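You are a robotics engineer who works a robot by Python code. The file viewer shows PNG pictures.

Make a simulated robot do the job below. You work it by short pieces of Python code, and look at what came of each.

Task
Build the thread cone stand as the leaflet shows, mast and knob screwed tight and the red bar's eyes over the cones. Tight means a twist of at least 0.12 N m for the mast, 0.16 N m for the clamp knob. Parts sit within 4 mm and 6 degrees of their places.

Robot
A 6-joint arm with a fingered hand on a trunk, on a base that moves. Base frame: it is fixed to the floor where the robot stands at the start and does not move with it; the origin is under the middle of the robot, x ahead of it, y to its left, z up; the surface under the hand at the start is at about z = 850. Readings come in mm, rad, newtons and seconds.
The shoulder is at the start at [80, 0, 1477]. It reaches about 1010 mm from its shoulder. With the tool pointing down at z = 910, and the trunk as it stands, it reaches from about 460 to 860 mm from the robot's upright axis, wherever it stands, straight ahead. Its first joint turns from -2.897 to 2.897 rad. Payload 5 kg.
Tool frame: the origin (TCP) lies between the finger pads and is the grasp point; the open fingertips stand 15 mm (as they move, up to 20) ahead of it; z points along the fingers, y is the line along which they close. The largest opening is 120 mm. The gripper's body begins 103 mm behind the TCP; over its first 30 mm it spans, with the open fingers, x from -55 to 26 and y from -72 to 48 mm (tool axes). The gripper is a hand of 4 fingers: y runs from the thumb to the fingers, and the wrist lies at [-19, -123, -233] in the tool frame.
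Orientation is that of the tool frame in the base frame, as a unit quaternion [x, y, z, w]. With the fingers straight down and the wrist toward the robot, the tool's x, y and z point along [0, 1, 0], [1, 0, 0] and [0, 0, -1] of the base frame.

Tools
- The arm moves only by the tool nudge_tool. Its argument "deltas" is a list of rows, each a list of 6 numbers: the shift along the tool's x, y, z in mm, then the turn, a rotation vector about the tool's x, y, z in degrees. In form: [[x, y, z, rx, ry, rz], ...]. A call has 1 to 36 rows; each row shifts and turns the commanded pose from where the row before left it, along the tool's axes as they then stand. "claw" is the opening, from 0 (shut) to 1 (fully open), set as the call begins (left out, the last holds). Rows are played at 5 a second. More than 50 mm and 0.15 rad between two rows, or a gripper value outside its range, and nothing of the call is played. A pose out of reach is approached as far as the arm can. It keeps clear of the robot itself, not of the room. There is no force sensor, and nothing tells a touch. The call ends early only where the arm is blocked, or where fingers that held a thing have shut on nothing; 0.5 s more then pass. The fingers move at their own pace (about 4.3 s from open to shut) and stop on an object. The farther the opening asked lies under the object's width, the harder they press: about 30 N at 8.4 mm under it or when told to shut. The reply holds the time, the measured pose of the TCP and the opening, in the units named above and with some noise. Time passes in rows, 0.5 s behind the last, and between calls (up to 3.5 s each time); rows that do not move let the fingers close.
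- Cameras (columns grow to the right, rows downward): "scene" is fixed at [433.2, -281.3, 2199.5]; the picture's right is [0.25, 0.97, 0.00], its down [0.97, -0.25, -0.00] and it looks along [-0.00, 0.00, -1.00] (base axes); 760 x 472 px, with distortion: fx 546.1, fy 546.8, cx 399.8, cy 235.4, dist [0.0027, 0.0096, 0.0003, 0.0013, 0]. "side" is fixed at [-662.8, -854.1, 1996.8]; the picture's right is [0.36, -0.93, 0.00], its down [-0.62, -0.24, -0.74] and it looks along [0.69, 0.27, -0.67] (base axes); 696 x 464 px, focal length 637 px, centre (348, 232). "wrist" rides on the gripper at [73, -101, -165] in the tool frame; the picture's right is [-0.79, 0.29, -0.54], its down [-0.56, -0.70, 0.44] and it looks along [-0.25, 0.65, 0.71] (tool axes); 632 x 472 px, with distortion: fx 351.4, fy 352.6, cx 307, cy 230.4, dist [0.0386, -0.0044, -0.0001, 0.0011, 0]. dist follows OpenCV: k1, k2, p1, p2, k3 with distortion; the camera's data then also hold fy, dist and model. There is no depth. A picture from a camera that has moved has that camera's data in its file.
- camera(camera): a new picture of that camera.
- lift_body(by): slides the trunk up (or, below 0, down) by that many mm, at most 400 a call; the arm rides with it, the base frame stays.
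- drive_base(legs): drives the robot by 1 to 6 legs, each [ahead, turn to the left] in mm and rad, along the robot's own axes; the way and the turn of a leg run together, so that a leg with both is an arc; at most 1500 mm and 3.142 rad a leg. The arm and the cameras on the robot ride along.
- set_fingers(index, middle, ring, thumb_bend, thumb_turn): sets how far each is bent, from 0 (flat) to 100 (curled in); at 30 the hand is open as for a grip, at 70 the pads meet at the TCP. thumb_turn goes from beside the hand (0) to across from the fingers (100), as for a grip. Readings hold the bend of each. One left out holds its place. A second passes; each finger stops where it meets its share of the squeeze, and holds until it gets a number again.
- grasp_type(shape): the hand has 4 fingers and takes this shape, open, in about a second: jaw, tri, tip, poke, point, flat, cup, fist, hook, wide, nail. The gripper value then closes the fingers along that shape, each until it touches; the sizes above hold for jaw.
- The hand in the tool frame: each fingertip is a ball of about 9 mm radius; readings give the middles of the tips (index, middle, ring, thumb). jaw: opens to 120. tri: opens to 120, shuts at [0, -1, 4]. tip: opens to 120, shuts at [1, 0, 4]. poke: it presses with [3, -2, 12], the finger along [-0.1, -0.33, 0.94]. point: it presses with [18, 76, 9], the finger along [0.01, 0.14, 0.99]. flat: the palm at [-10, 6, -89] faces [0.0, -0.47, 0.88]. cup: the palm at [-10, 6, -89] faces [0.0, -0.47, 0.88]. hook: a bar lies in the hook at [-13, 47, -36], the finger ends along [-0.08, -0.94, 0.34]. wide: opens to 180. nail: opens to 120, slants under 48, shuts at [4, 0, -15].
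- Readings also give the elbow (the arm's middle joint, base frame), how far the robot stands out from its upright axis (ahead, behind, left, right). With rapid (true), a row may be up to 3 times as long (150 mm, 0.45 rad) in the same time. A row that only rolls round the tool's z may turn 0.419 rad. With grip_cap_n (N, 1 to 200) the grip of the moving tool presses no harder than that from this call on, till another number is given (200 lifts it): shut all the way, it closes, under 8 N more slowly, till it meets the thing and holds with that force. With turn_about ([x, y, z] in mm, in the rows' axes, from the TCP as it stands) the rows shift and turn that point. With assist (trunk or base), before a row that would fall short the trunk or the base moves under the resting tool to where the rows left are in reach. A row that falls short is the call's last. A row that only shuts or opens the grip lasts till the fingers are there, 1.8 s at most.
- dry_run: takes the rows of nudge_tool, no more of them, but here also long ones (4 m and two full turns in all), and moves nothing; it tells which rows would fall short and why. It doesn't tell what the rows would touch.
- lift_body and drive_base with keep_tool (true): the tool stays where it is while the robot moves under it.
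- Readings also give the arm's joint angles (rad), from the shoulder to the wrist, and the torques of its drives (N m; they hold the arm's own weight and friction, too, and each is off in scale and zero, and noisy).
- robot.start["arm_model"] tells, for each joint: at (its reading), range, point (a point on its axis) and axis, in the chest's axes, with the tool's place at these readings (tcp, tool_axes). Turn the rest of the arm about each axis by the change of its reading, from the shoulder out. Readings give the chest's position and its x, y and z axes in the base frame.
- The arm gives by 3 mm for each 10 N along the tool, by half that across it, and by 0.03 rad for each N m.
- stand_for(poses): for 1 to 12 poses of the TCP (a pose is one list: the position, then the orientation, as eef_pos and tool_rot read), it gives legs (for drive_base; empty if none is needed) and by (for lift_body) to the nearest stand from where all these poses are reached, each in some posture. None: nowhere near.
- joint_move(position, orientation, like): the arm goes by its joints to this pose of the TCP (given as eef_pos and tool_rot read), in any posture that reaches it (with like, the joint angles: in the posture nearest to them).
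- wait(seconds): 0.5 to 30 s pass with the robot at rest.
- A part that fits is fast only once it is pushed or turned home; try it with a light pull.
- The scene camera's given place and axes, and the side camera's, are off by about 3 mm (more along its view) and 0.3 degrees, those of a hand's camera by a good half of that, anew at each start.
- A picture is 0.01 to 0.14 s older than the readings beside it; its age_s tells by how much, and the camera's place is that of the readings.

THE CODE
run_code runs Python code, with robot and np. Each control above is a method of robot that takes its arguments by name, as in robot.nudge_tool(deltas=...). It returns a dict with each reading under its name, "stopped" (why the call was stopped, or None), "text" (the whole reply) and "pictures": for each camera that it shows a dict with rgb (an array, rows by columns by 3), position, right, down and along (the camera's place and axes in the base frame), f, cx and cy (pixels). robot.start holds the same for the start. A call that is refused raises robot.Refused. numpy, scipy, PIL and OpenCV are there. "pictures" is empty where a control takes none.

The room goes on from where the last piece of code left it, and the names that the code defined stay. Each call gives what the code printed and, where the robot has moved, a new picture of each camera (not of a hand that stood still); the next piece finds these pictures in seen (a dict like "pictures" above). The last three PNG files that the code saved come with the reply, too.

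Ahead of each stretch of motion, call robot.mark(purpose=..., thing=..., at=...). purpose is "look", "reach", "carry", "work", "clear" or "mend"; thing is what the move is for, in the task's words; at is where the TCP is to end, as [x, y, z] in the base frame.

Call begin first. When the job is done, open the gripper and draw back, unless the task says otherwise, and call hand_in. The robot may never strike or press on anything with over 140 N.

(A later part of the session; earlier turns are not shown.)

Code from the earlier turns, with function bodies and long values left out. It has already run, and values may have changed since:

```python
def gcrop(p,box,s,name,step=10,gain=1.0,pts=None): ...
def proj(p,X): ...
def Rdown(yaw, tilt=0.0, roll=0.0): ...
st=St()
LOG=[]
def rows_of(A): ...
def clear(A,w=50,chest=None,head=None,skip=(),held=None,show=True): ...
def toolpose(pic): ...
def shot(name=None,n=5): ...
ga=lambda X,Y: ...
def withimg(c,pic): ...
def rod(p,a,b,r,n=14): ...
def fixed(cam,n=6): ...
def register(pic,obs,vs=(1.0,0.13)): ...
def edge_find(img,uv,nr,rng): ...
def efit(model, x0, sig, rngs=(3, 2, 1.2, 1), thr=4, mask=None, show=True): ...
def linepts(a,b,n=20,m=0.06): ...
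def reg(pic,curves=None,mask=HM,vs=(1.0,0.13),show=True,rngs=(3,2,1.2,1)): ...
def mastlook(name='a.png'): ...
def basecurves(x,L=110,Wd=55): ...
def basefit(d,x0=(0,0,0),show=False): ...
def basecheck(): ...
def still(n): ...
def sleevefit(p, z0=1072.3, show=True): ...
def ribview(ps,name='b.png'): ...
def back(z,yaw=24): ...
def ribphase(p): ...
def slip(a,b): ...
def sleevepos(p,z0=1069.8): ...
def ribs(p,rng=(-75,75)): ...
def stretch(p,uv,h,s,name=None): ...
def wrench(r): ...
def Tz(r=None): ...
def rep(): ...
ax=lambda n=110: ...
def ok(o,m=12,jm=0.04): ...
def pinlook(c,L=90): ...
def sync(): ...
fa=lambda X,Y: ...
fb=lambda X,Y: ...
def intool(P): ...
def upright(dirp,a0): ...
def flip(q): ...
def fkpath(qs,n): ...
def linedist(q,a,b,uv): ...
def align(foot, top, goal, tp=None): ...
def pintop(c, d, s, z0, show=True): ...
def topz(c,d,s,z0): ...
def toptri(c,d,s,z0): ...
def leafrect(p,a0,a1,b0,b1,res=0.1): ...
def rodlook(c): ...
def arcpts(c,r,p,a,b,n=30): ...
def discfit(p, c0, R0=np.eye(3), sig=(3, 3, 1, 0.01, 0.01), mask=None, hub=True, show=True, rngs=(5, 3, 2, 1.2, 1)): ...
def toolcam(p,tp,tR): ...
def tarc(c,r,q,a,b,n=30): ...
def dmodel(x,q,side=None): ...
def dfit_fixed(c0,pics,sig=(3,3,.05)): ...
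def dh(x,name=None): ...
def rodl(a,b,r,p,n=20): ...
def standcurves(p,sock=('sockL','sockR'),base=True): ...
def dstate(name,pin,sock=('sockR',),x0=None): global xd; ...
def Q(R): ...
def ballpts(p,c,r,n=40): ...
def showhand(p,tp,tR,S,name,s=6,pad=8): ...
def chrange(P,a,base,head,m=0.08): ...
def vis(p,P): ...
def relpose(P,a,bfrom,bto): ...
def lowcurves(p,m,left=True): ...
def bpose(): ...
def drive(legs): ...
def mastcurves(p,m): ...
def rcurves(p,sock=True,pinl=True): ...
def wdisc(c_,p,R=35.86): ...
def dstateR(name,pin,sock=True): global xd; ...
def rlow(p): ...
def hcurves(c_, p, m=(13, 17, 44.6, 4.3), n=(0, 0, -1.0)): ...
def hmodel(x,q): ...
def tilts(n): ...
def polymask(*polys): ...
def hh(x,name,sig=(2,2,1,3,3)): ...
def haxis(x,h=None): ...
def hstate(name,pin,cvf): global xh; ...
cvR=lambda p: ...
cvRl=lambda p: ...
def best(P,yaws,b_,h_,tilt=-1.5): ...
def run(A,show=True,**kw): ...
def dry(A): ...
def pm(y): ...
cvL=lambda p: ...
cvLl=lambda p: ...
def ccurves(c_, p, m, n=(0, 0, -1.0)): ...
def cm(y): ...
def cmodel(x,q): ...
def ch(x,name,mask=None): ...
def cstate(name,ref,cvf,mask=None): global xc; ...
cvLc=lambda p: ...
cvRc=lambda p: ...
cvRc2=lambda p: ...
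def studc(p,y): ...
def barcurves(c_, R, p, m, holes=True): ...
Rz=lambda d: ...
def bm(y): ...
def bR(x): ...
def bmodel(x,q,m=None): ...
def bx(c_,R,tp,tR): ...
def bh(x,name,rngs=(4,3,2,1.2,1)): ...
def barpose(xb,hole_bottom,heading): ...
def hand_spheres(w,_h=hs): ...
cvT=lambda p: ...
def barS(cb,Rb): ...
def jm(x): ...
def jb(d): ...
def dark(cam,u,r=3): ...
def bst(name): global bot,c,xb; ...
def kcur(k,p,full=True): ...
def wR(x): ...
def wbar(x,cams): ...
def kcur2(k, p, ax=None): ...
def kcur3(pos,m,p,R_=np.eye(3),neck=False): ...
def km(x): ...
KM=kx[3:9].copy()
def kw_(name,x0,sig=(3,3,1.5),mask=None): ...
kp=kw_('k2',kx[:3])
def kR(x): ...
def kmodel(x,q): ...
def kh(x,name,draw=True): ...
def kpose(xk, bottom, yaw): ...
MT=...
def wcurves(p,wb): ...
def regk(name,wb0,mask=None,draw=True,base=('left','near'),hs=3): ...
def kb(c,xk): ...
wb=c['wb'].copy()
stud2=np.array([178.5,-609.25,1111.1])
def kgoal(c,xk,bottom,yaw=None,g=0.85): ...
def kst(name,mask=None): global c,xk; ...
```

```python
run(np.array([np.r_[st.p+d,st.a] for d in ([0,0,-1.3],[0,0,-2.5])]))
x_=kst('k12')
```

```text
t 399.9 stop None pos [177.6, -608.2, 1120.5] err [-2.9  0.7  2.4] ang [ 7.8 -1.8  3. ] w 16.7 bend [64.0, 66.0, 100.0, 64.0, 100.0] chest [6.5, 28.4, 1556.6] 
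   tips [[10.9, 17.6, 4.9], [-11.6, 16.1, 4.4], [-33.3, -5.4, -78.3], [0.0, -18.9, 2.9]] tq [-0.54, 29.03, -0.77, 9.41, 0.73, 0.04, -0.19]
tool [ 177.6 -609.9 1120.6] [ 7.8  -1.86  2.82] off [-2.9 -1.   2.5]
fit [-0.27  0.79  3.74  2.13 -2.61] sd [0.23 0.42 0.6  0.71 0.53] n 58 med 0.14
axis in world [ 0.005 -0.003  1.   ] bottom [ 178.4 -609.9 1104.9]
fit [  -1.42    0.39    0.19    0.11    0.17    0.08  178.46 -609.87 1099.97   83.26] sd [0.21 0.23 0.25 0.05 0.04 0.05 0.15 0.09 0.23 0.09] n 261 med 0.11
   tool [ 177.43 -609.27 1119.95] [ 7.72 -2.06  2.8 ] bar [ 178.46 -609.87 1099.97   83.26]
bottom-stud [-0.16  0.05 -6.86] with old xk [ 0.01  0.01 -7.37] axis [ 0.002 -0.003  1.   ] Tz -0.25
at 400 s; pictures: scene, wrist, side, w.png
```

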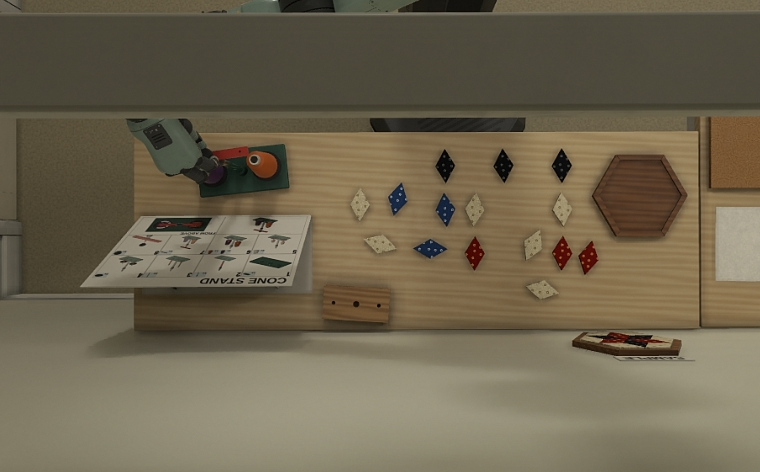

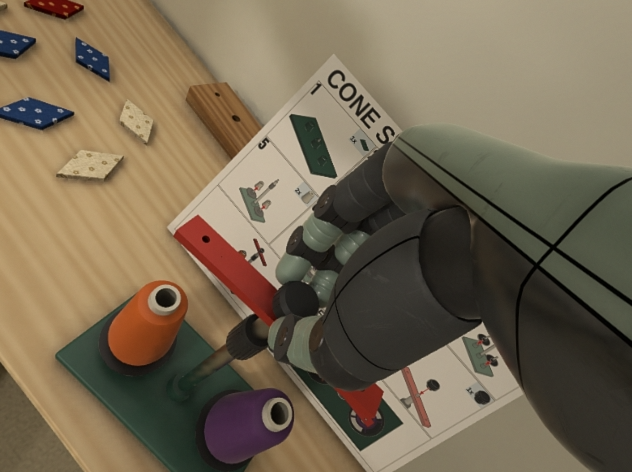

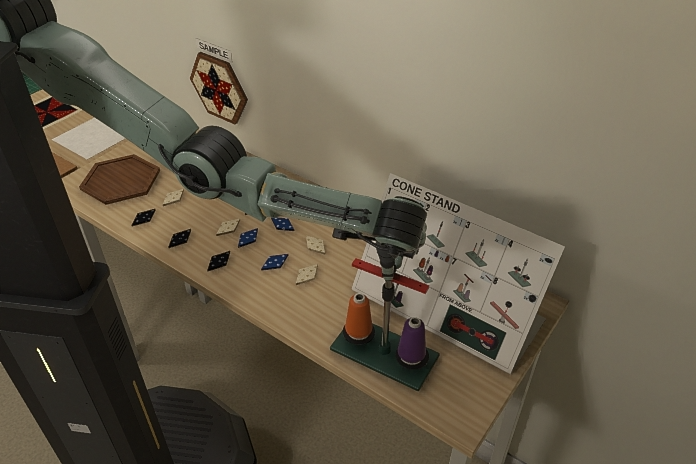

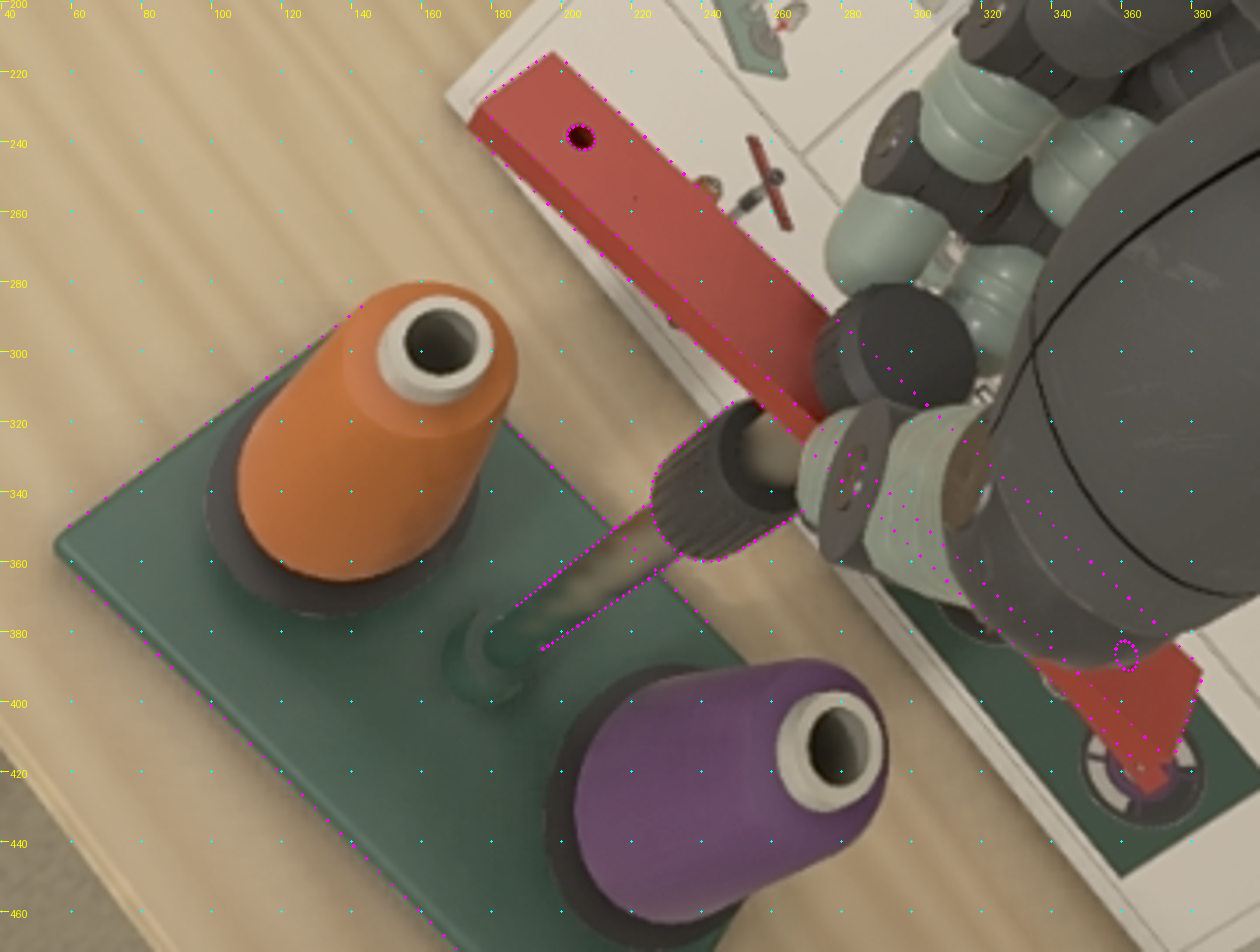

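```python
for e in LOG:
    r=e[2]
    if 14<r['clock']<116: print(round(r['clock'],1),e[0].round(1),e[1].round(1),np.round(r['eef_pos'],1),r['gripper_width'],r['joint torques'][1],r['joint torques'][3],round(Tz(r),2),e[3])
```

```text
14.4 [ 178.1 -607.6 1071.6] [18.  0.  0.] [ 179.5 -608.1 1071.7] 14.7 28.25 10.34 -0.21 {}
15.3 [ 178.1 -606.9 1065.6] [18.  0.  0.] [ 179.3 -607.4 1065.6] 14.7 27.19 10.54 -0.11 {}
16.2 [ 178.1 -606.9 1062.6] [18.  0.  0.] [ 176.7 -608.2 1062. ] 14.7 27.73 9.63 -0.17 {}
16.7 [ 178.1 -606.9 1058.6] [18.  0.  0.] [ 177.2 -607.8 1060.6] 14.7 26.55 8.98 -0.21 {}
19.4 [ 178.1 -607.4 1058.1] [-76.   0.   0.] [ 179.2 -607.7 1060.1] 14.5 18.83 9.76 -0.1 {}
21.7 [ 178.1 -607.7 1057.7] [-172.    0.    0.] [ 179.2 -607.5 1058.8] 14.4 23.32 8.53 -0.16 {}
25.2 [ 178.1 -607.4 1059.2] [24.  0.  0.] [ 177.  -607.6 1059.4] 36.5 28.17 9.84 -0.2 {}
27.1 [ 178.6 -607.9 1059.2] [24.  0.  0.] [ 179.9 -608.2 1058.9] 15.2 27.18 9.55 -0.23 {}
29.6 [ 178.1 -607.9 1058.2] [-74.   0.   0.] [ 178.5 -610.  1058.4] 15.7 20.26 10.9 -0.1 {}
32.1 [ 178.1 -607.6 1057.8] [-172.    0.    0.] [ 177.7 -608.1 1057.7] 15.7 26.04 10.97 -0.33 {}
36.6 [ 178.5 -607.8 1058.4] [24.  0.  0.] [ 178.9 -608.7 1059.8] 33.3 28.43 9.76 -0.16 {}
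38.3 [ 178.5 -607.8 1058.4] [24.  0.  0.] [ 178.5 -609.1 1060.2] 15.9 27.52 9.07 -0.25 {}
40.5 [ 178.2 -607.3 1057.8] [-66.   0.   0.] [ 179.2 -607.  1059.2] 15.5 20.15 10.47 -0.08 {}
42.7 [ 178.2 -607.3 1057.4] [-172.4    0.     0. ] [ 179.5 -608.2 1059. ] 15.3 24.9 10.28 -0.24 {}
47.4 [ 178.5 -607.8 1057.6] [24.  0.  0.] [ 177.4 -606.7 1058.9] 34.0 28.45 9.49 -0.14 {}
49.1 [ 178.5 -607.8 1057.6] [24.  0.  0.] [ 178.6 -608.1 1059. ] 16.1 28.8 10.04 -0.09 {}
51.1 [ 178.  -607.4 1057.2] [-50.   0.   0.] [ 178.9 -607.8 1059. ] 16.4 22.88 12.32 -0.02 {}
52.7 [ 178.  -607.6 1057.1] [-107.3    0.     0. ] [ 179.7 -607.1 1058.2] 16.3 20.69 12.32 -0.15 {}
54.1 [ 178.  -607.6 1057. ] [-164.6    0.     0. ] [ 179.3 -607.6 1057.9] 16.5 23.62 10.06 -0.25 {}
58.5 [ 178.5 -607.8 1057. ] [24.  0.  0.] [ 176.8 -606.7 1058.1] 32.8 27.58 9.81 -0.25 {}
60.0 [ 178.5 -607.8 1057. ] [24.  0.  0.] [ 176.8 -606.7 1057.7] 16.2 28.85 9.66 -0.15 {}
61.7 [ 178.  -607.5 1056.9] [-33.3   0.    0. ] [ 178.1 -606.5 1058.1] 14.0 25.44 11.65 -0.04 {}
63.0 [ 178.  -607.5 1056.8] [-74.2   0.    0. ] [ 179.1 -606.7 1058.4] 14.1 22.68 13.05 -0.15 {}
64.5 [ 178.  -607.5 1056.7] [-115.1    0.     0. ] [ 179.3 -608.3 1059.4] 14.5 21.48 11.55 -0.16 {}
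65.9 [ 177.6 -607.9 1056.7] [-156.    0.    0.] [ 178.9 -609.7 1059. ] 13.4 24.52 11.76 -0.23 {}
66.6 [ 177.6 -607.9 1056.7] [-175.    0.    0.] [ 179.  -609.9 1058.6] 13.4 24.8 10.41 -0.2 {}
71.2 [ 178.5 -607.8 1057.2] [24.  0.  0.] [ 178.2 -606.9 1059.4] 33.8 27.65 9.76 -0.19 {}
72.4 [ 179.1 -609.6 1057.2] [24.  0.  0.] [ 179.4 -608.1 1059.7] 17.5 27.1 9.96 -0.19 {}
73.7 [ 177.6 -607.7 1057.2] [-16.9   0.    0. ] [ 177.3 -608.9 1060. ] 17.4 22.61 10.24 -0.06 {}
75.0 [ 177.6 -607.7 1057.2] [-41.4   0.    0. ] [ 176.9 -608.6 1060.1] 17.3 21.16 10.23 -0.14 {}
76.5 [ 177.6 -607.7 1057.2] [-82.3   0.    0. ] [ 175.3 -606.9 1059.5] 17.5 21.32 11.59 -0.27 {}
78.0 [ 177.6 -607.7 1057.2] [-123.2    0.     0. ] [ 177.1 -606.6 1059.8] 17.1 21.75 10.96 -0.23 {}
79.4 [ 177.6 -607.7 1057.2] [-164.1    0.     0. ] [ 178.4 -607.  1058.1] 16.9 24.91 10.31 -0.1 {}
83.9 [ 178.5 -607.8 1055.5] [24.  0.  0.] [ 177.5 -606.8 1058.3] 33.6 27.29 9.39 -0.23 {}
86.2 [ 179.2 -608.3 1055.5] [24.  0.  0.] [ 177.5 -608.6 1057.6] 16.4 27.2 10.07 -0.23 {}
87.5 [ 177.9 -607.7 1055.5] [-16.9   0.    0. ] [ 178.2 -608.  1057.5] 16.3 24.13 10.74 -0.06 {}
88.8 [ 177.9 -607.7 1055.5] [-57.8   0.    0. ] [ 177.9 -607.6 1057.3] 16.6 20.74 11.3 -0.03 {}
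90.1 [ 177.9 -607.7 1055.5] [-98.7   0.    0. ] [ 177.6 -606.9 1057.4] 17.5 20.56 11.33 -0.13 {}
91.4 [ 177.9 -607.7 1055.5] [-139.6    0.     0. ] [ 178.1 -607.4 1057.4] 17.1 22.95 11.47 -0.16 {}
92.5 [ 177.9 -607.7 1055.5] [-164.1    0.     0. ] [ 179.  -607.9 1057.6] 17.0 24.98 10.85 -0.3 {}
97.2 [ 178.5 -607.8 1055. ] [24.  0.  0.] [ 177.4 -606.4 1057.8] 30.5 28.13 9.49 -0.21 {}
98.4 [ 179.3 -608.4 1055. ] [24.  0.  0.] [ 177.6 -606.8 1057.5] 15.1 28.67 9.58 -0.19 {}
99.8 [ 177.9 -607.7 1055. ] [-16.9   0.    0. ] [ 177.8 -605.9 1057.5] 14.6 26.32 11.68 -0.07 {}
101.1 [ 177.9 -607.7 1055. ] [-57.8   0.    0. ] [ 178.1 -607.1 1055.8] 14.5 25.61 13.43 -0.17 {}
102.3 [ 177.9 -607.7 1055. ] [-98.7   0.    0. ] [ 178.8 -606.2 1056.8] 13.9 23.95 12.81 -0.01 {}
103.8 [ 177.9 -607.7 1055. ] [-139.6    0.     0. ] [ 178.2 -610.6 1057. ] 14.7 21.04 10.56 -0.04 {}
106.7 [ 177.3 -607.8 1054.5] [-105.    0.    0.] [ 175.9 -605.8 1056. ] 31.0 20.42 11.54 -0.23 {}
108.4 [ 177.3 -607.8 1054.5] [-105.    0.    0.] [ 176.3 -606.3 1055.8] 12.8 20.85 11.32 -0.11 {}
109.2 [ 178.5 -608.1 1054.5] [-114.    0.    0.] [ 175.7 -605.9 1056. ] 9.2 21.93 11.42 0.01 {}
110.0 [ 179.6 -608.6 1054.5] [-123.    0.    0.] [ 177.2 -607.2 1056.9] 9.0 23.2 12.19 0.06 {}
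111.1 [ 180.4 -609.1 1054.5] [-135.    0.    0.] [ 179.  -606.4 1055.5] 8.9 24.15 11.69 0.12 {}
111.6 [ 180.4 -609.1 1054.5] [-135.    0.    0.] [ 178.9 -606.6 1055.6] 9.0 23.99 12.44 0.13 {}
112.1 [ 180.4 -609.1 1054.5] [-135.    0.    0.] [ 178.9 -606.5 1055.6] 8.7 23.72 12.2 0.09 {}
114.2 [ 192. -592. 1140.] [-105.    0.    0.] [ 189.6 -591.1 1142.1] 48.4 20.29 10.33 -0.18 {}
115.1 [ 192. -592. 1140.] [-105.    0.    0.] [ 189.7 -591.  1142.5] 114.9 20.43 10.57 -0.15 {}
at 400 s; pictures: none, as the robot has not moved
```

```python
KOFF=np.array([-2.7,-0.2,1.8])
def kpath(yaws,zs,tilt=0.,roll=0.,ax=(-0.3,0.8,4.),off=None):
    off=KOFF if off is None else off; zs=np.broadcast_to(zs,np.shape(yaws)); out=[]
    for y,z in zip(yaws,zs):
        d=Rdown(y,tilt,roll)@np.array(ax); o=off(y) if callable(off) else off
        out.append([stud2[0]-d[0]-o[0],stud2[1]-d[1]-o[1],z,y,tilt,roll])
    return np.array(out)
def ysteps(y0,y1,w):
    L=abs(y1-y0)/w; m=max(0,int(np.ceil(L-1.0))); ww=np.r_[0.5,np.ones(m),0.5]; return y0+(y1-y0)*np.cumsum(ww)/ww.sum()
ys=ysteps(st.a[0],-176,8.3); fr=(ys-st.a[0])/(-176-st.a[0])
A=kpath(ys,st.p[2]-0.7*np.clip(fr*8,0,1)-0.5*fr,st.a[1],st.a[2],ax=x_[:3]); print(st.p,A[[0,1,-1]])
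o=clear(A,20,skip=('stud','mast'))
if dry(A):
    robot.mark(purpose='work',thing='clamp knob',at=[float(v) for v in A[-1,:3].round(0)])
    run(A); shot('k13',12); x_=kh(x_,'k13'); print(Tz())
```

```text
[ 180.47  -608.92  1118.089] [[ 180.28  -609.035 1117.956    3.952   -1.914    2.915]
 [ 180.291 -608.907 1117.691   -4.046   -1.914    2.915]
 [ 182.12  -609.064 1116.889 -176.      -1.914    2.915]]
24 rows {'jm': (0.11, 23, 4), 'sleeve': (30.43, 20, 1), 'bar': (-3.01, 10, 1)}
every row is in reach
fingertips at the last pose, as now bent (base frame): [[162.0, -621.0, 1116.0], [162.0, -598.0, 1115.0], [185.0, -571.0, 1195.0], [198.0, -607.0, 1116.0]]
t 405.2 stop None pos [179.9, -607.8, 1119.8] err [-2.2  1.3  2.9] ang [-176.1   -2.2    3.3] w 17.5 bend [65.0, 66.0, 100.0, 64.0, 100.0] chest [6.7, 26.8, 1556.2] 
   tips [[12.2, 17.5, 4.1], [-11.6, 16.1, 4.4], [-33.3, -5.4, -78.3], [-1.2, -19.3, 3.1]] tq [0.87, 28.87, -0.86, 11.03, -2.01, 0.75, 0.11]
tool [ 180.9 -610.  1120.8] [-176.06   -2.21    3.32] off [-1.2 -1.   3.9]
fit [-0.34  0.07  3.21  3.11 -3.14] sd [0.25 0.46 0.67 0.85 0.57] n 56 med 0.17
axis in world [-0.016  0.002  1.   ] bottom [ 180.9 -609.9 1105.6]
-0.2143988346572523
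at 405 s; pictures: scene, wrist, side, w.png
```

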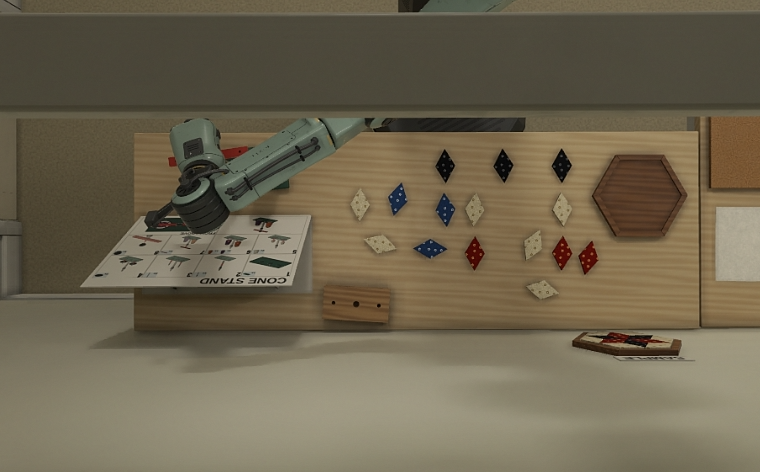

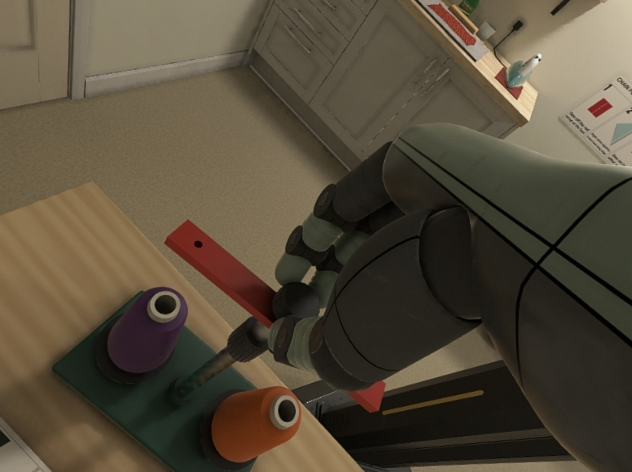

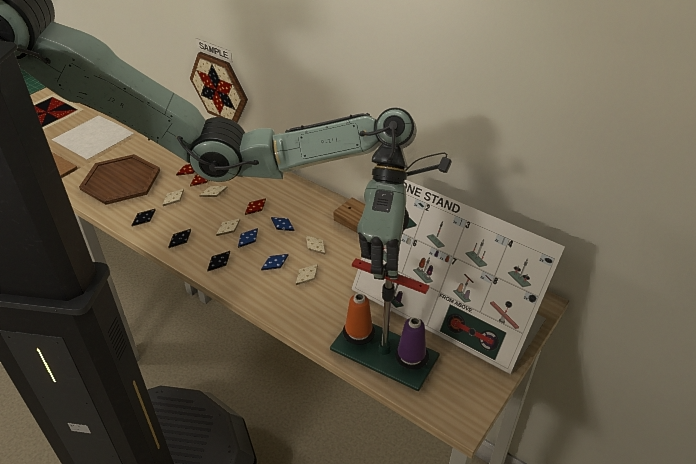

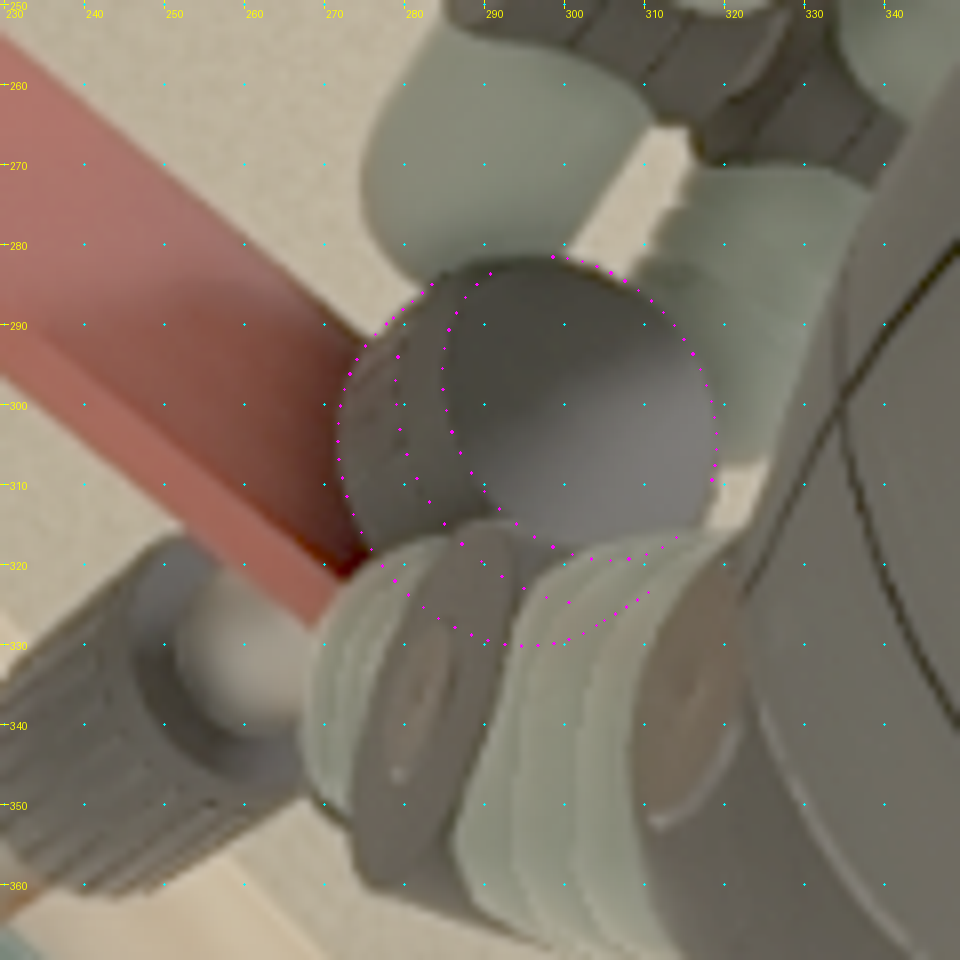

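```python
c=regk('k13',wb,base=('right','far')); print((kb(c,x_)-stud2).round(2), c['tp']-st.p)
print('knob bottom over bar',kb(c,x_)-c['wb'][:3])
S=fixed('side'); u=proj(S,stud2).astype(int); gcrop(S,(u[0]-45,u[1]-30,u[0]+45,u[1]+30),12,'s.png',gain=1.6)
```

```text
fit [   0.49    0.55    2.25    0.25    0.05    0.11  179.01 -609.87 1100.25   83.52] sd [0.21 0.22 0.28 0.04 0.04 0.04 0.15 0.1  0.24 0.08] n 261 med 0.1
   tool [ 178.79 -609.33 1119.56] [-176.04   -2.46    3.42] bar [ 179.01 -609.87 1100.25   83.52]
[ 0.21  0.   -6.76] [-3.334 -0.264  2.673]
knob bottom over bar [-0.305  0.626  4.095]
at 405 s; pictures: w.png, s.png
```

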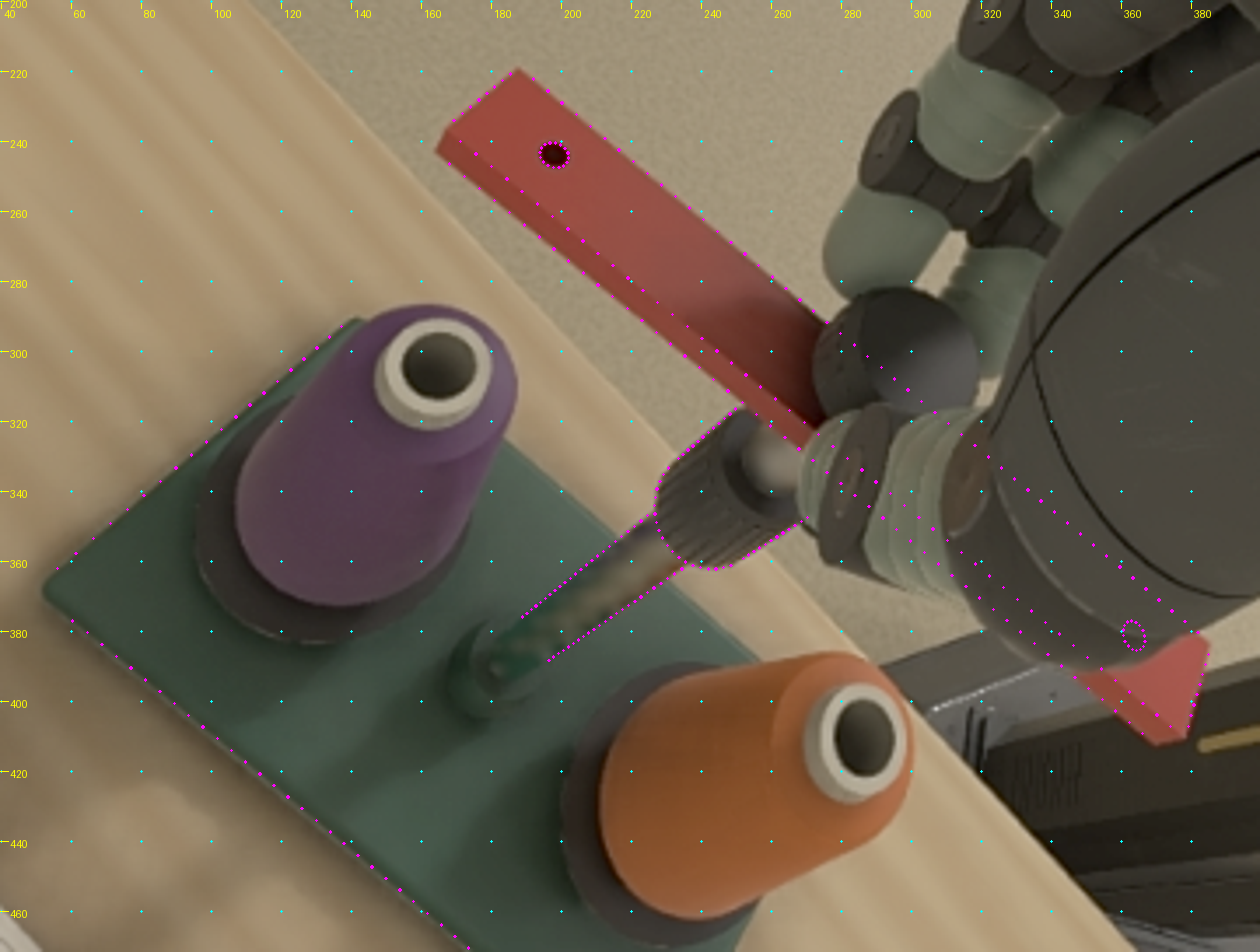

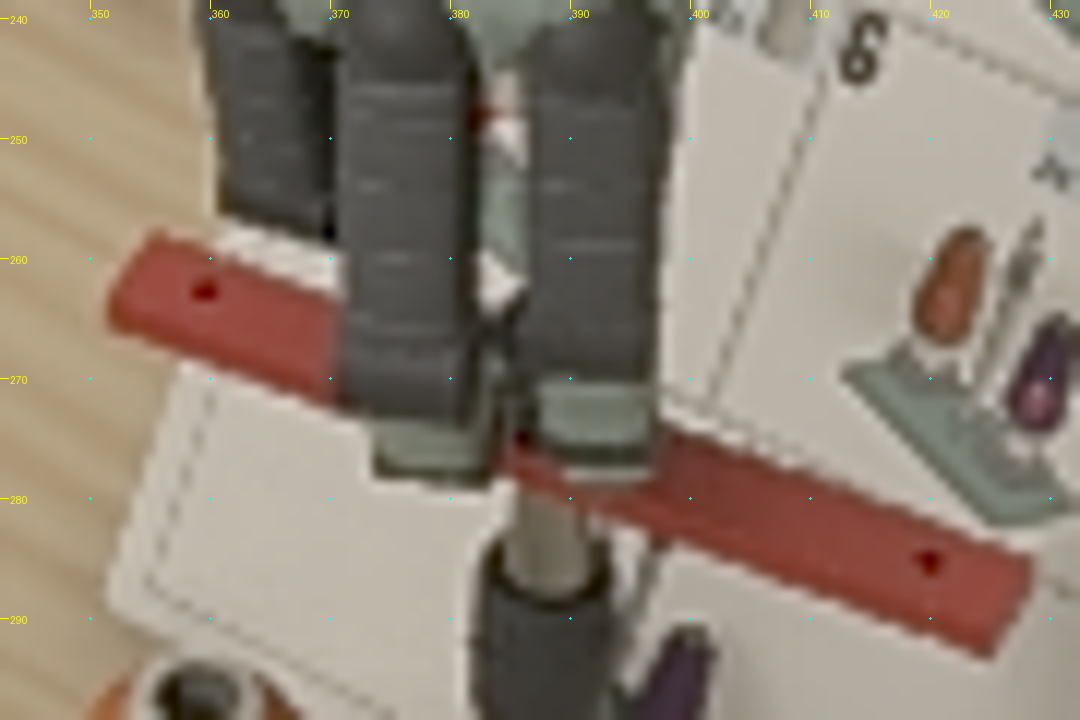

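```python
KOFF=np.array([-2.8,-0.2,1.8])
def kback(z,yaw=16,claw=0.29):
    y0=st.a[0]; A0=kpath([y0,y0],z); A0[0]=(A0[0]+np.r_[st.p,st.a])/2 
    A0[0,:]=np.r_[st.p,st.a]+0.3*(A0[1]-np.r_[st.p,st.a])
    A=np.vstack([A0,kpath(ysteps(y0,yaw,17),z)])
    t=robot.dry_run(deltas=rows_of(A))['text']
    assert 'every row is in reach' in t, t
    run(A,claw=claw)
def kfree(name):
    global c,kp
    shot(name,12); c=regk(name,wb,mask=MT2,draw=False,base=('left','near') if st.a[0]>-70 else ('right','far'))
    x=efit(lambda x:[(c,proj(c,k)) for k in kcur3(x,KM,c)],np.r_[stud2[:2],kp[2]],np.array([.25,.25,2.]),rngs=(3,2,1.2,1),thr=1.0,mask=MK3)
    kp=x; u=proj(c,x+[0,0,12]).round().astype(int)
    gcrop(c,(u[0]-55,u[1]-50,u[0]+55,u[1]+50),7,'/tmp/w.png',gain=2.2,pts=np.vstack([proj(c,k) for k in kcur3(x,KM,c)]))
    print('knob',x.round(2),'gap',round(x[2]-c['wb'][2],2),'in tool',(c['tR'].T@(x-c['tp'])).round(2),'off',(c['tp']-st.p).round(2))
MK3=polymask([(260,334),(270,327),(282,325),(300,329),(318,326),(335,280),(400,280),(400,420),(255,420)])
MT2=np.maximum(MT,polymask([(256,352),(262,332),(280,322),(400,320),(385,392),(355,410),(322,404),(268,385)]))
kp=np.r_[stud2[:2],1104.]
kback(1118.4)
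kfree('k14')
```

```text
t 408.9 stop None pos [178.7, -607.8, 1121.8] err [-1.7  1.2  3.4] ang [16.3  0.3 -0.2] w 34.7 bend [59.0, 59.0, 95.0, 59.0, 100.0] chest [6.4, 26.4, 1556.2] 
   tips [[11.2, 25.3, 5.2], [-12.2, 25.3, 4.2], [-32.8, -8.4, -65.6], [-0.3, -28.2, 4.1]] tq [-0.42, 28.74, -0.91, 10.08, 0.67, -0.15, 0.03]
tool [ 178.6 -608.7 1123. ] [16.14  0.21 -0.41] off [-1.8  0.3  4.6]
fit [  -1.3     1.28    0.94    0.2     0.04    0.07  178.4  -609.81 1100.05   83.4 ] sd [0.21 0.24 0.26 0.05 0.04 0.05 0.15 0.09 0.23 0.09] n 258 med 0.12
   tool [ 178.44 -608.34 1121.25] [16.18  0.01 -0.33] bar [ 178.4  -609.81 1100.05   83.4 ]
fit [ 178.51 -609.13 1103.58] sd [0.19 0.08 0.29] n 82 med 0.18
knob [ 178.51 -609.13 1103.58] gap 3.53 in tool [-0.68 -0.15 17.67] off [-2.    0.65  2.85]
at 409 s; pictures: scene, wrist, side, w.png
```

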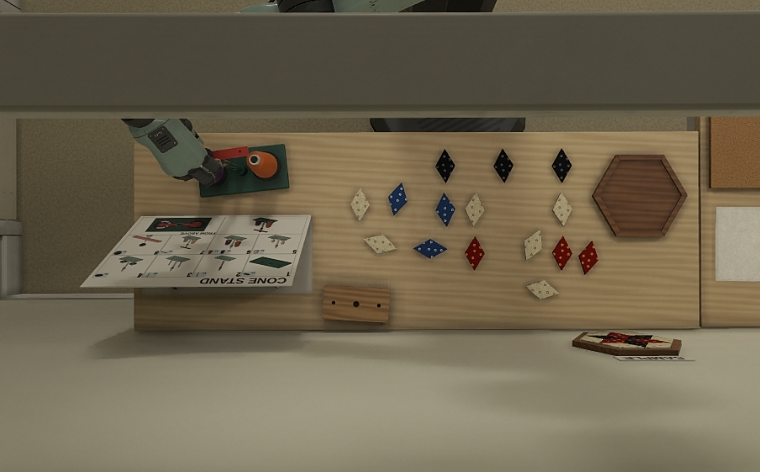

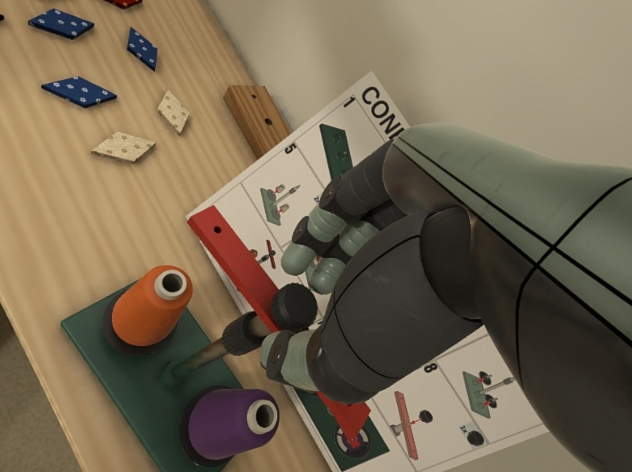

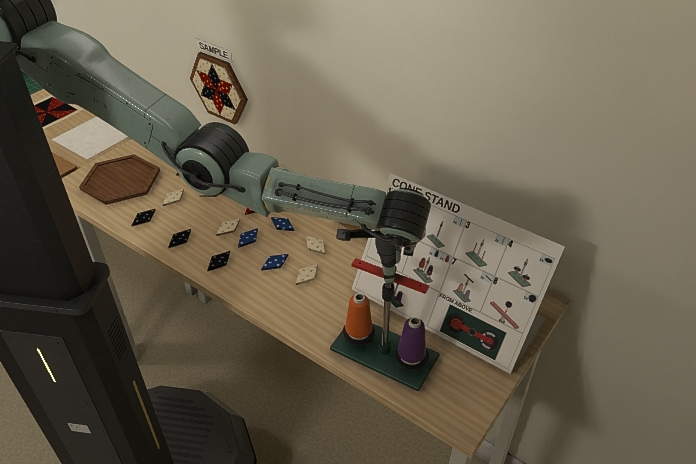

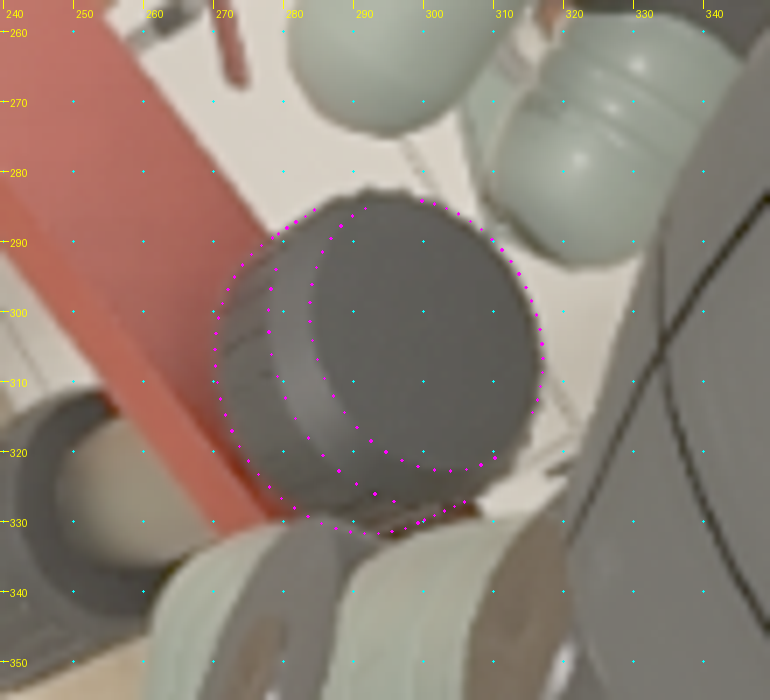

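```python
KOFF=np.array([-2.7,0.1,2.5])
def kstroke(z,y1=-181,dz=0.7,cap=9,w=14):
    y0=st.a[0]; ys=ysteps(y0,y1,w); fr=(ys-y0)/(y1-y0)
    A=np.vstack([kpath([y0]*3,z),kpath(ys,z-dz*fr)])
    t=robot.dry_run(deltas=rows_of(A))['text']; assert 'every row is in reach' in t, t
    run(A,claw=0,grip_cap_n=cap); print('Tz',round(Tz(),2))
def kend(name):
    global c
    shot(name,10); x=kh(np.array([-0.3,0.5,4.2,0,0]),name,False); c=regk(name,wb,base=('left','near') if st.a[0]>-70 else ('right','far'),draw=False)
    print('off',(c['tp']-st.p).round(2))
    gcrop(c,(150,200,400,430),3.5,'/tmp/e.png',gain=1.8,step=20)
kstroke(1116.9); kend('k15')
kback(1116.6); kfree('k16')
```

```text
t 413.0 stop None pos [180.2, -606.9, 1119.3] err [-1.8  2.8  3.1] ang [-181.1   -0.1    0.4] w 16.6 bend [64.0, 66.0, 100.0, 65.0, 100.0] chest [6.8, 26.9, 1556.2] 
   tips [[11.3, 19.3, 3.3], [-10.9, 16.5, 4.1], [-32.3, -5.5, -76.9], [-0.2, -17.7, 4.1]] tq [0.85, 30.77, -0.67, 10.53, -2.08, 1.2, 0.15]
Tz -0.28
tool [ 181.3 -609.2 1119.8] [-181.04   -0.03    0.37] off [-0.7  0.4  3.6]
fit [ 0.87  0.94  2.77 -0.51 -0.24] sd [0.24 0.45 0.65 0.8  0.53] n 62 med 0.18
axis in world [0.01  0.002 1.   ] bottom [ 180.2 -610.1 1105. ]
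fit [   0.7     0.45    1.82    0.24   -0.02    0.03  178.92 -609.95 1100.28   83.52] sd [0.2  0.2  0.32 0.04 0.04 0.04 0.15 0.12 0.25 0.09] n 258 med 0.11
   tool [ 179.55 -608.45 1118.88] [-180.93   -0.23    0.47] bar [ 178.92 -609.95 1100.28   83.52]
off [-2.44  1.21  2.68]
t 417.6 stop None pos [179.7, -608.0, 1118.6] err [-0.6  1.3  2. ] ang [16.1  0.  -0.2] w 36.1 bend [58.0, 58.0, 95.0, 58.0, 100.0] chest [7.3, 25.9, 1557.7] 
   tips [[11.8, 27.0, 4.1], [-10.7, 26.5, 6.0], [-32.6, -8.1, -65.5], [0.1, -28.4, 3.2]] tq [-0.48, 29.9, -1.0, 10.37, 0.61, -0.26, 0.02]
tool [ 178.5 -609.4 1119.5] [16.26  0.04 -0.26] off [-1.8 -0.1  2.9]
fit [  -1.09    0.72    0.26    0.18    0.09    0.1   178.44 -609.87 1099.99   83.47] sd [0.2  0.23 0.25 0.05 0.04 0.05 0.15 0.09 0.23 0.08] n 260 med 0.11
   tool [ 178.34 -608.9  1118.68] [16.24 -0.18 -0.2 ] bar [ 178.44 -609.87 1099.99   83.47]
fit [ 178.52 -609.22 1102.95] sd [0.19 0.08 0.29] n 87 med 0.2
knob [ 178.52 -609.22 1102.95] gap 2.95 in tool [-0.31  0.03 15.73] off [-2.01  0.39  2.08]
at 418 s; pictures: scene, wrist, side, e.png, w.png
```

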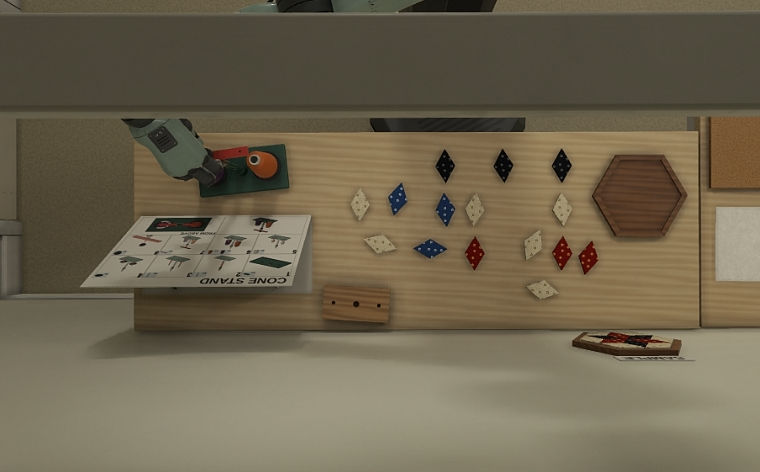

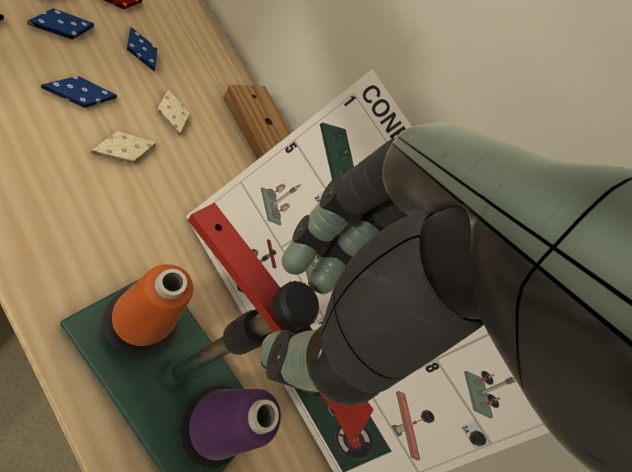

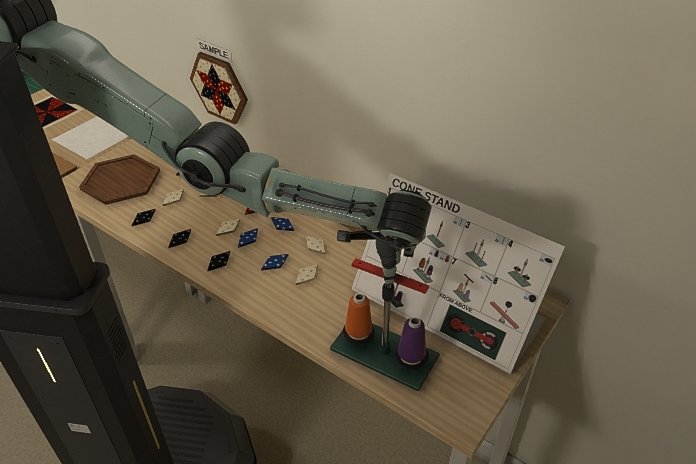

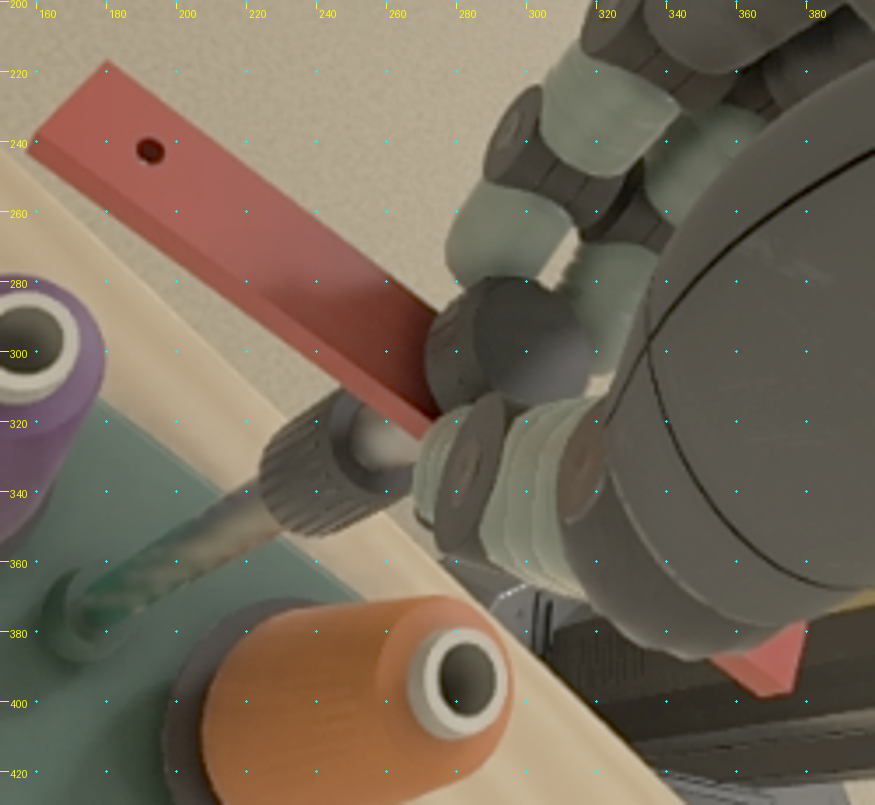

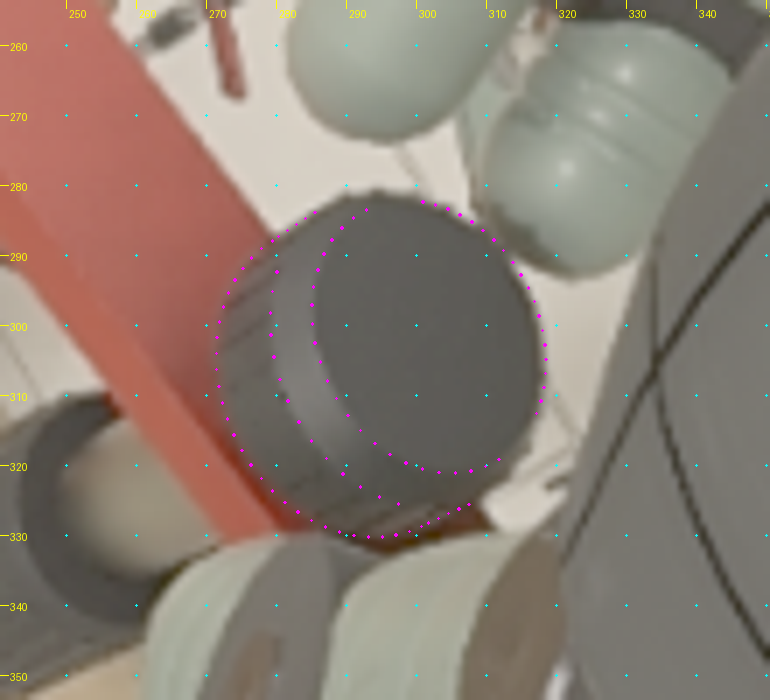

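```python
KOFF=np.array([-2.4,0.5,2.3])
for i in (17,19):
    z=kp[2]+16.5-2.3; g0=kp[2]
    kstroke(z,dz=0.6); kend(f'k{i}')
    assert abs(c['wb'][3]-83.4)<0.8
    kback(z-0.4); kfree(f'k{i+1}')
    assert abs(c['wb'][3]-83.4)<0.8 and g0-kp[2]>0.25
```

```text
t 422.9 stop None pos [179.9, -607.8, 1119.4] err [-1.8  2.3  2.9] ang [-181.3   -0.2    0.7] w 16.3 bend [64.0, 66.0, 100.0, 64.0, 100.0] chest [6.5, 25.6, 1556.3] 
   tips [[11.4, 17.0, 5.1], [-12.2, 16.4, 4.9], [-32.9, -4.3, -78.1], [0.5, -18.7, 2.9]] tq [0.04, 31.61, -0.73, 11.55, -2.28, 1.1, 0.11]
Tz -0.33
tool [ 181.2 -610.9 1119.6] [-181.36   -0.28    0.77] off [-0.5 -0.9  3.1]
fit [-0.46  0.44  3.36  0.24 -0.11] sd [0.24 0.44 0.64 0.78 0.59] n 58 med 0.18
axis in world [0.001 0.011 1.   ] bottom [ 180.7 -610.6 1104.3]
fit [   1.26    0.24    2.05    0.2    -0.07   -0.18  178.96 -609.91 1100.25   83.52] sd [0.21 0.2  0.3  0.04 0.04 0.04 0.15 0.12 0.25 0.08] n 258 med 0.12
   tool [ 179.12 -609.69 1118.89] [-181.09   -0.36    0.76] bar [ 178.96 -609.91 1100.25   83.52]
off [-2.57  0.38  2.34]
t 427.4 stop None pos [179.5, -608.2, 1121.4] err [-0.5  1.5  4.7] ang [16.3 -0.1 -0.2] w 35.2 bend [58.0, 58.0, 95.0, 58.0, 100.0] chest [7.3, 26.4, 1556.0] 
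   tips [[10.9, 26.2, 4.6], [-11.6, 26.2, 3.9], [-33.0, -7.8, -66.3], [0.3, -28.6, 3.1]] tq [-0.33, 29.05, -1.12, 10.13, 0.66, -0.25, -0.08]
tool [ 180.2 -608.1 1121.2] [16.31 -0.19 -0.07] off [0.2 1.6 4.5]
fit [  -0.83    1.92    0.04    0.11    0.11    0.02  178.47 -609.86 1100.06   83.45] sd [0.21 0.23 0.25 0.05 0.04 0.05 0.15 0.09 0.23 0.08] n 263 med 0.13
   tool [ 179.31 -608.89 1120.2 ] [16.31 -0.34 -0.1 ] bar [ 178.47 -609.86 1100.06   83.45]
fit [ 178.54 -609.22 1102.51] sd [0.19 0.08 0.29] n 80 med 0.19
knob [ 178.54 -609.22 1102.51] gap 2.44 in tool [-0.08 -0.93 17.69] off [-0.74  0.8   3.45]
t 432.6 stop None pos [179.3, -609.1, 1119.1] err [-2.4  1.   3. ] ang [-180.8   -0.2    0.3] w 19.3 bend [66.0, 65.0, 100.0, 62.0, 100.0] chest [6.8, 26.5, 1556.0] 
   tips [[11.4, 14.8, 3.6], [-11.8, 17.7, 3.9], [-33.4, -4.7, -78.2], [-0.8, -19.3, 2.8]] tq [-1.36, 29.33, -0.98, 10.44, -1.48, 0.04, -0.08]
Tz -0.27
tool [ 180.6 -611.9 1120.8] [-180.86   -0.27    0.55] off [-1.1 -1.8  4.7]
fit [-1.37  0.14  4.44  0.46 -0.04] sd [0.25 0.46 0.67 0.94 0.52] n 53 med 0.2
axis in world [-0.003  0.009  1.   ] bottom [ 180.5 -610.6 1104.3]
fit [   0.99    0.38    2.37    0.09   -0.06   -0.07  179.04 -609.94 1100.28   83.51] sd [0.21 0.2  0.3  0.04 0.04 0.04 0.14 0.12 0.25 0.08] n 260 med 0.11
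   tool [ 178.83 -610.56 1119.47] [-180.73   -0.29    0.57] bar [ 179.04 -609.94 1100.28   83.51]
off [-2.87 -0.49  3.36]
t 437.2 stop None pos [180.8, -608.2, 1121.1] err [0.8 1.5 4.8] ang [16.3 -0.1 -0.1] w 35.5 bend [58.0, 58.0, 95.0, 58.0, 100.0] chest [7.4, 26.3, 1556.0] 
   tips [[11.6, 27.4, 5.2], [-10.7, 25.3, 5.4], [-32.7, -7.7, -65.8], [0.4, -26.8, 3.1]] tq [-0.55, 29.27, -0.48, 10.01, 0.62, -0.23, -0.02]
tool [ 179.1 -609.6 1120.9] [16.19 -0.04 -0.05] off [-0.9  0.1  4.6]
fit [  -0.81    0.21    0.21    0.17    0.1     0.04  178.43 -609.84 1099.99   83.36] sd [0.21 0.23 0.25 0.05 0.04 0.05 0.15 0.09 0.23 0.08] n 266 med 0.12
   tool [ 179.31 -608.98 1120.58] [16.21 -0.23 -0.04] bar [ 178.43 -609.84 1099.99   83.36]
fit [ 178.54 -609.2  1101.92] sd [0.19 0.07 0.29] n 75 med 0.17
knob [ 178.54 -609.2  1101.92] gap 1.93 in tool [ 0.02 -0.88 18.66] off [-0.74  0.7   4.28]
at 437 s; pictures: scene, wrist, side, e.png, w.png
```

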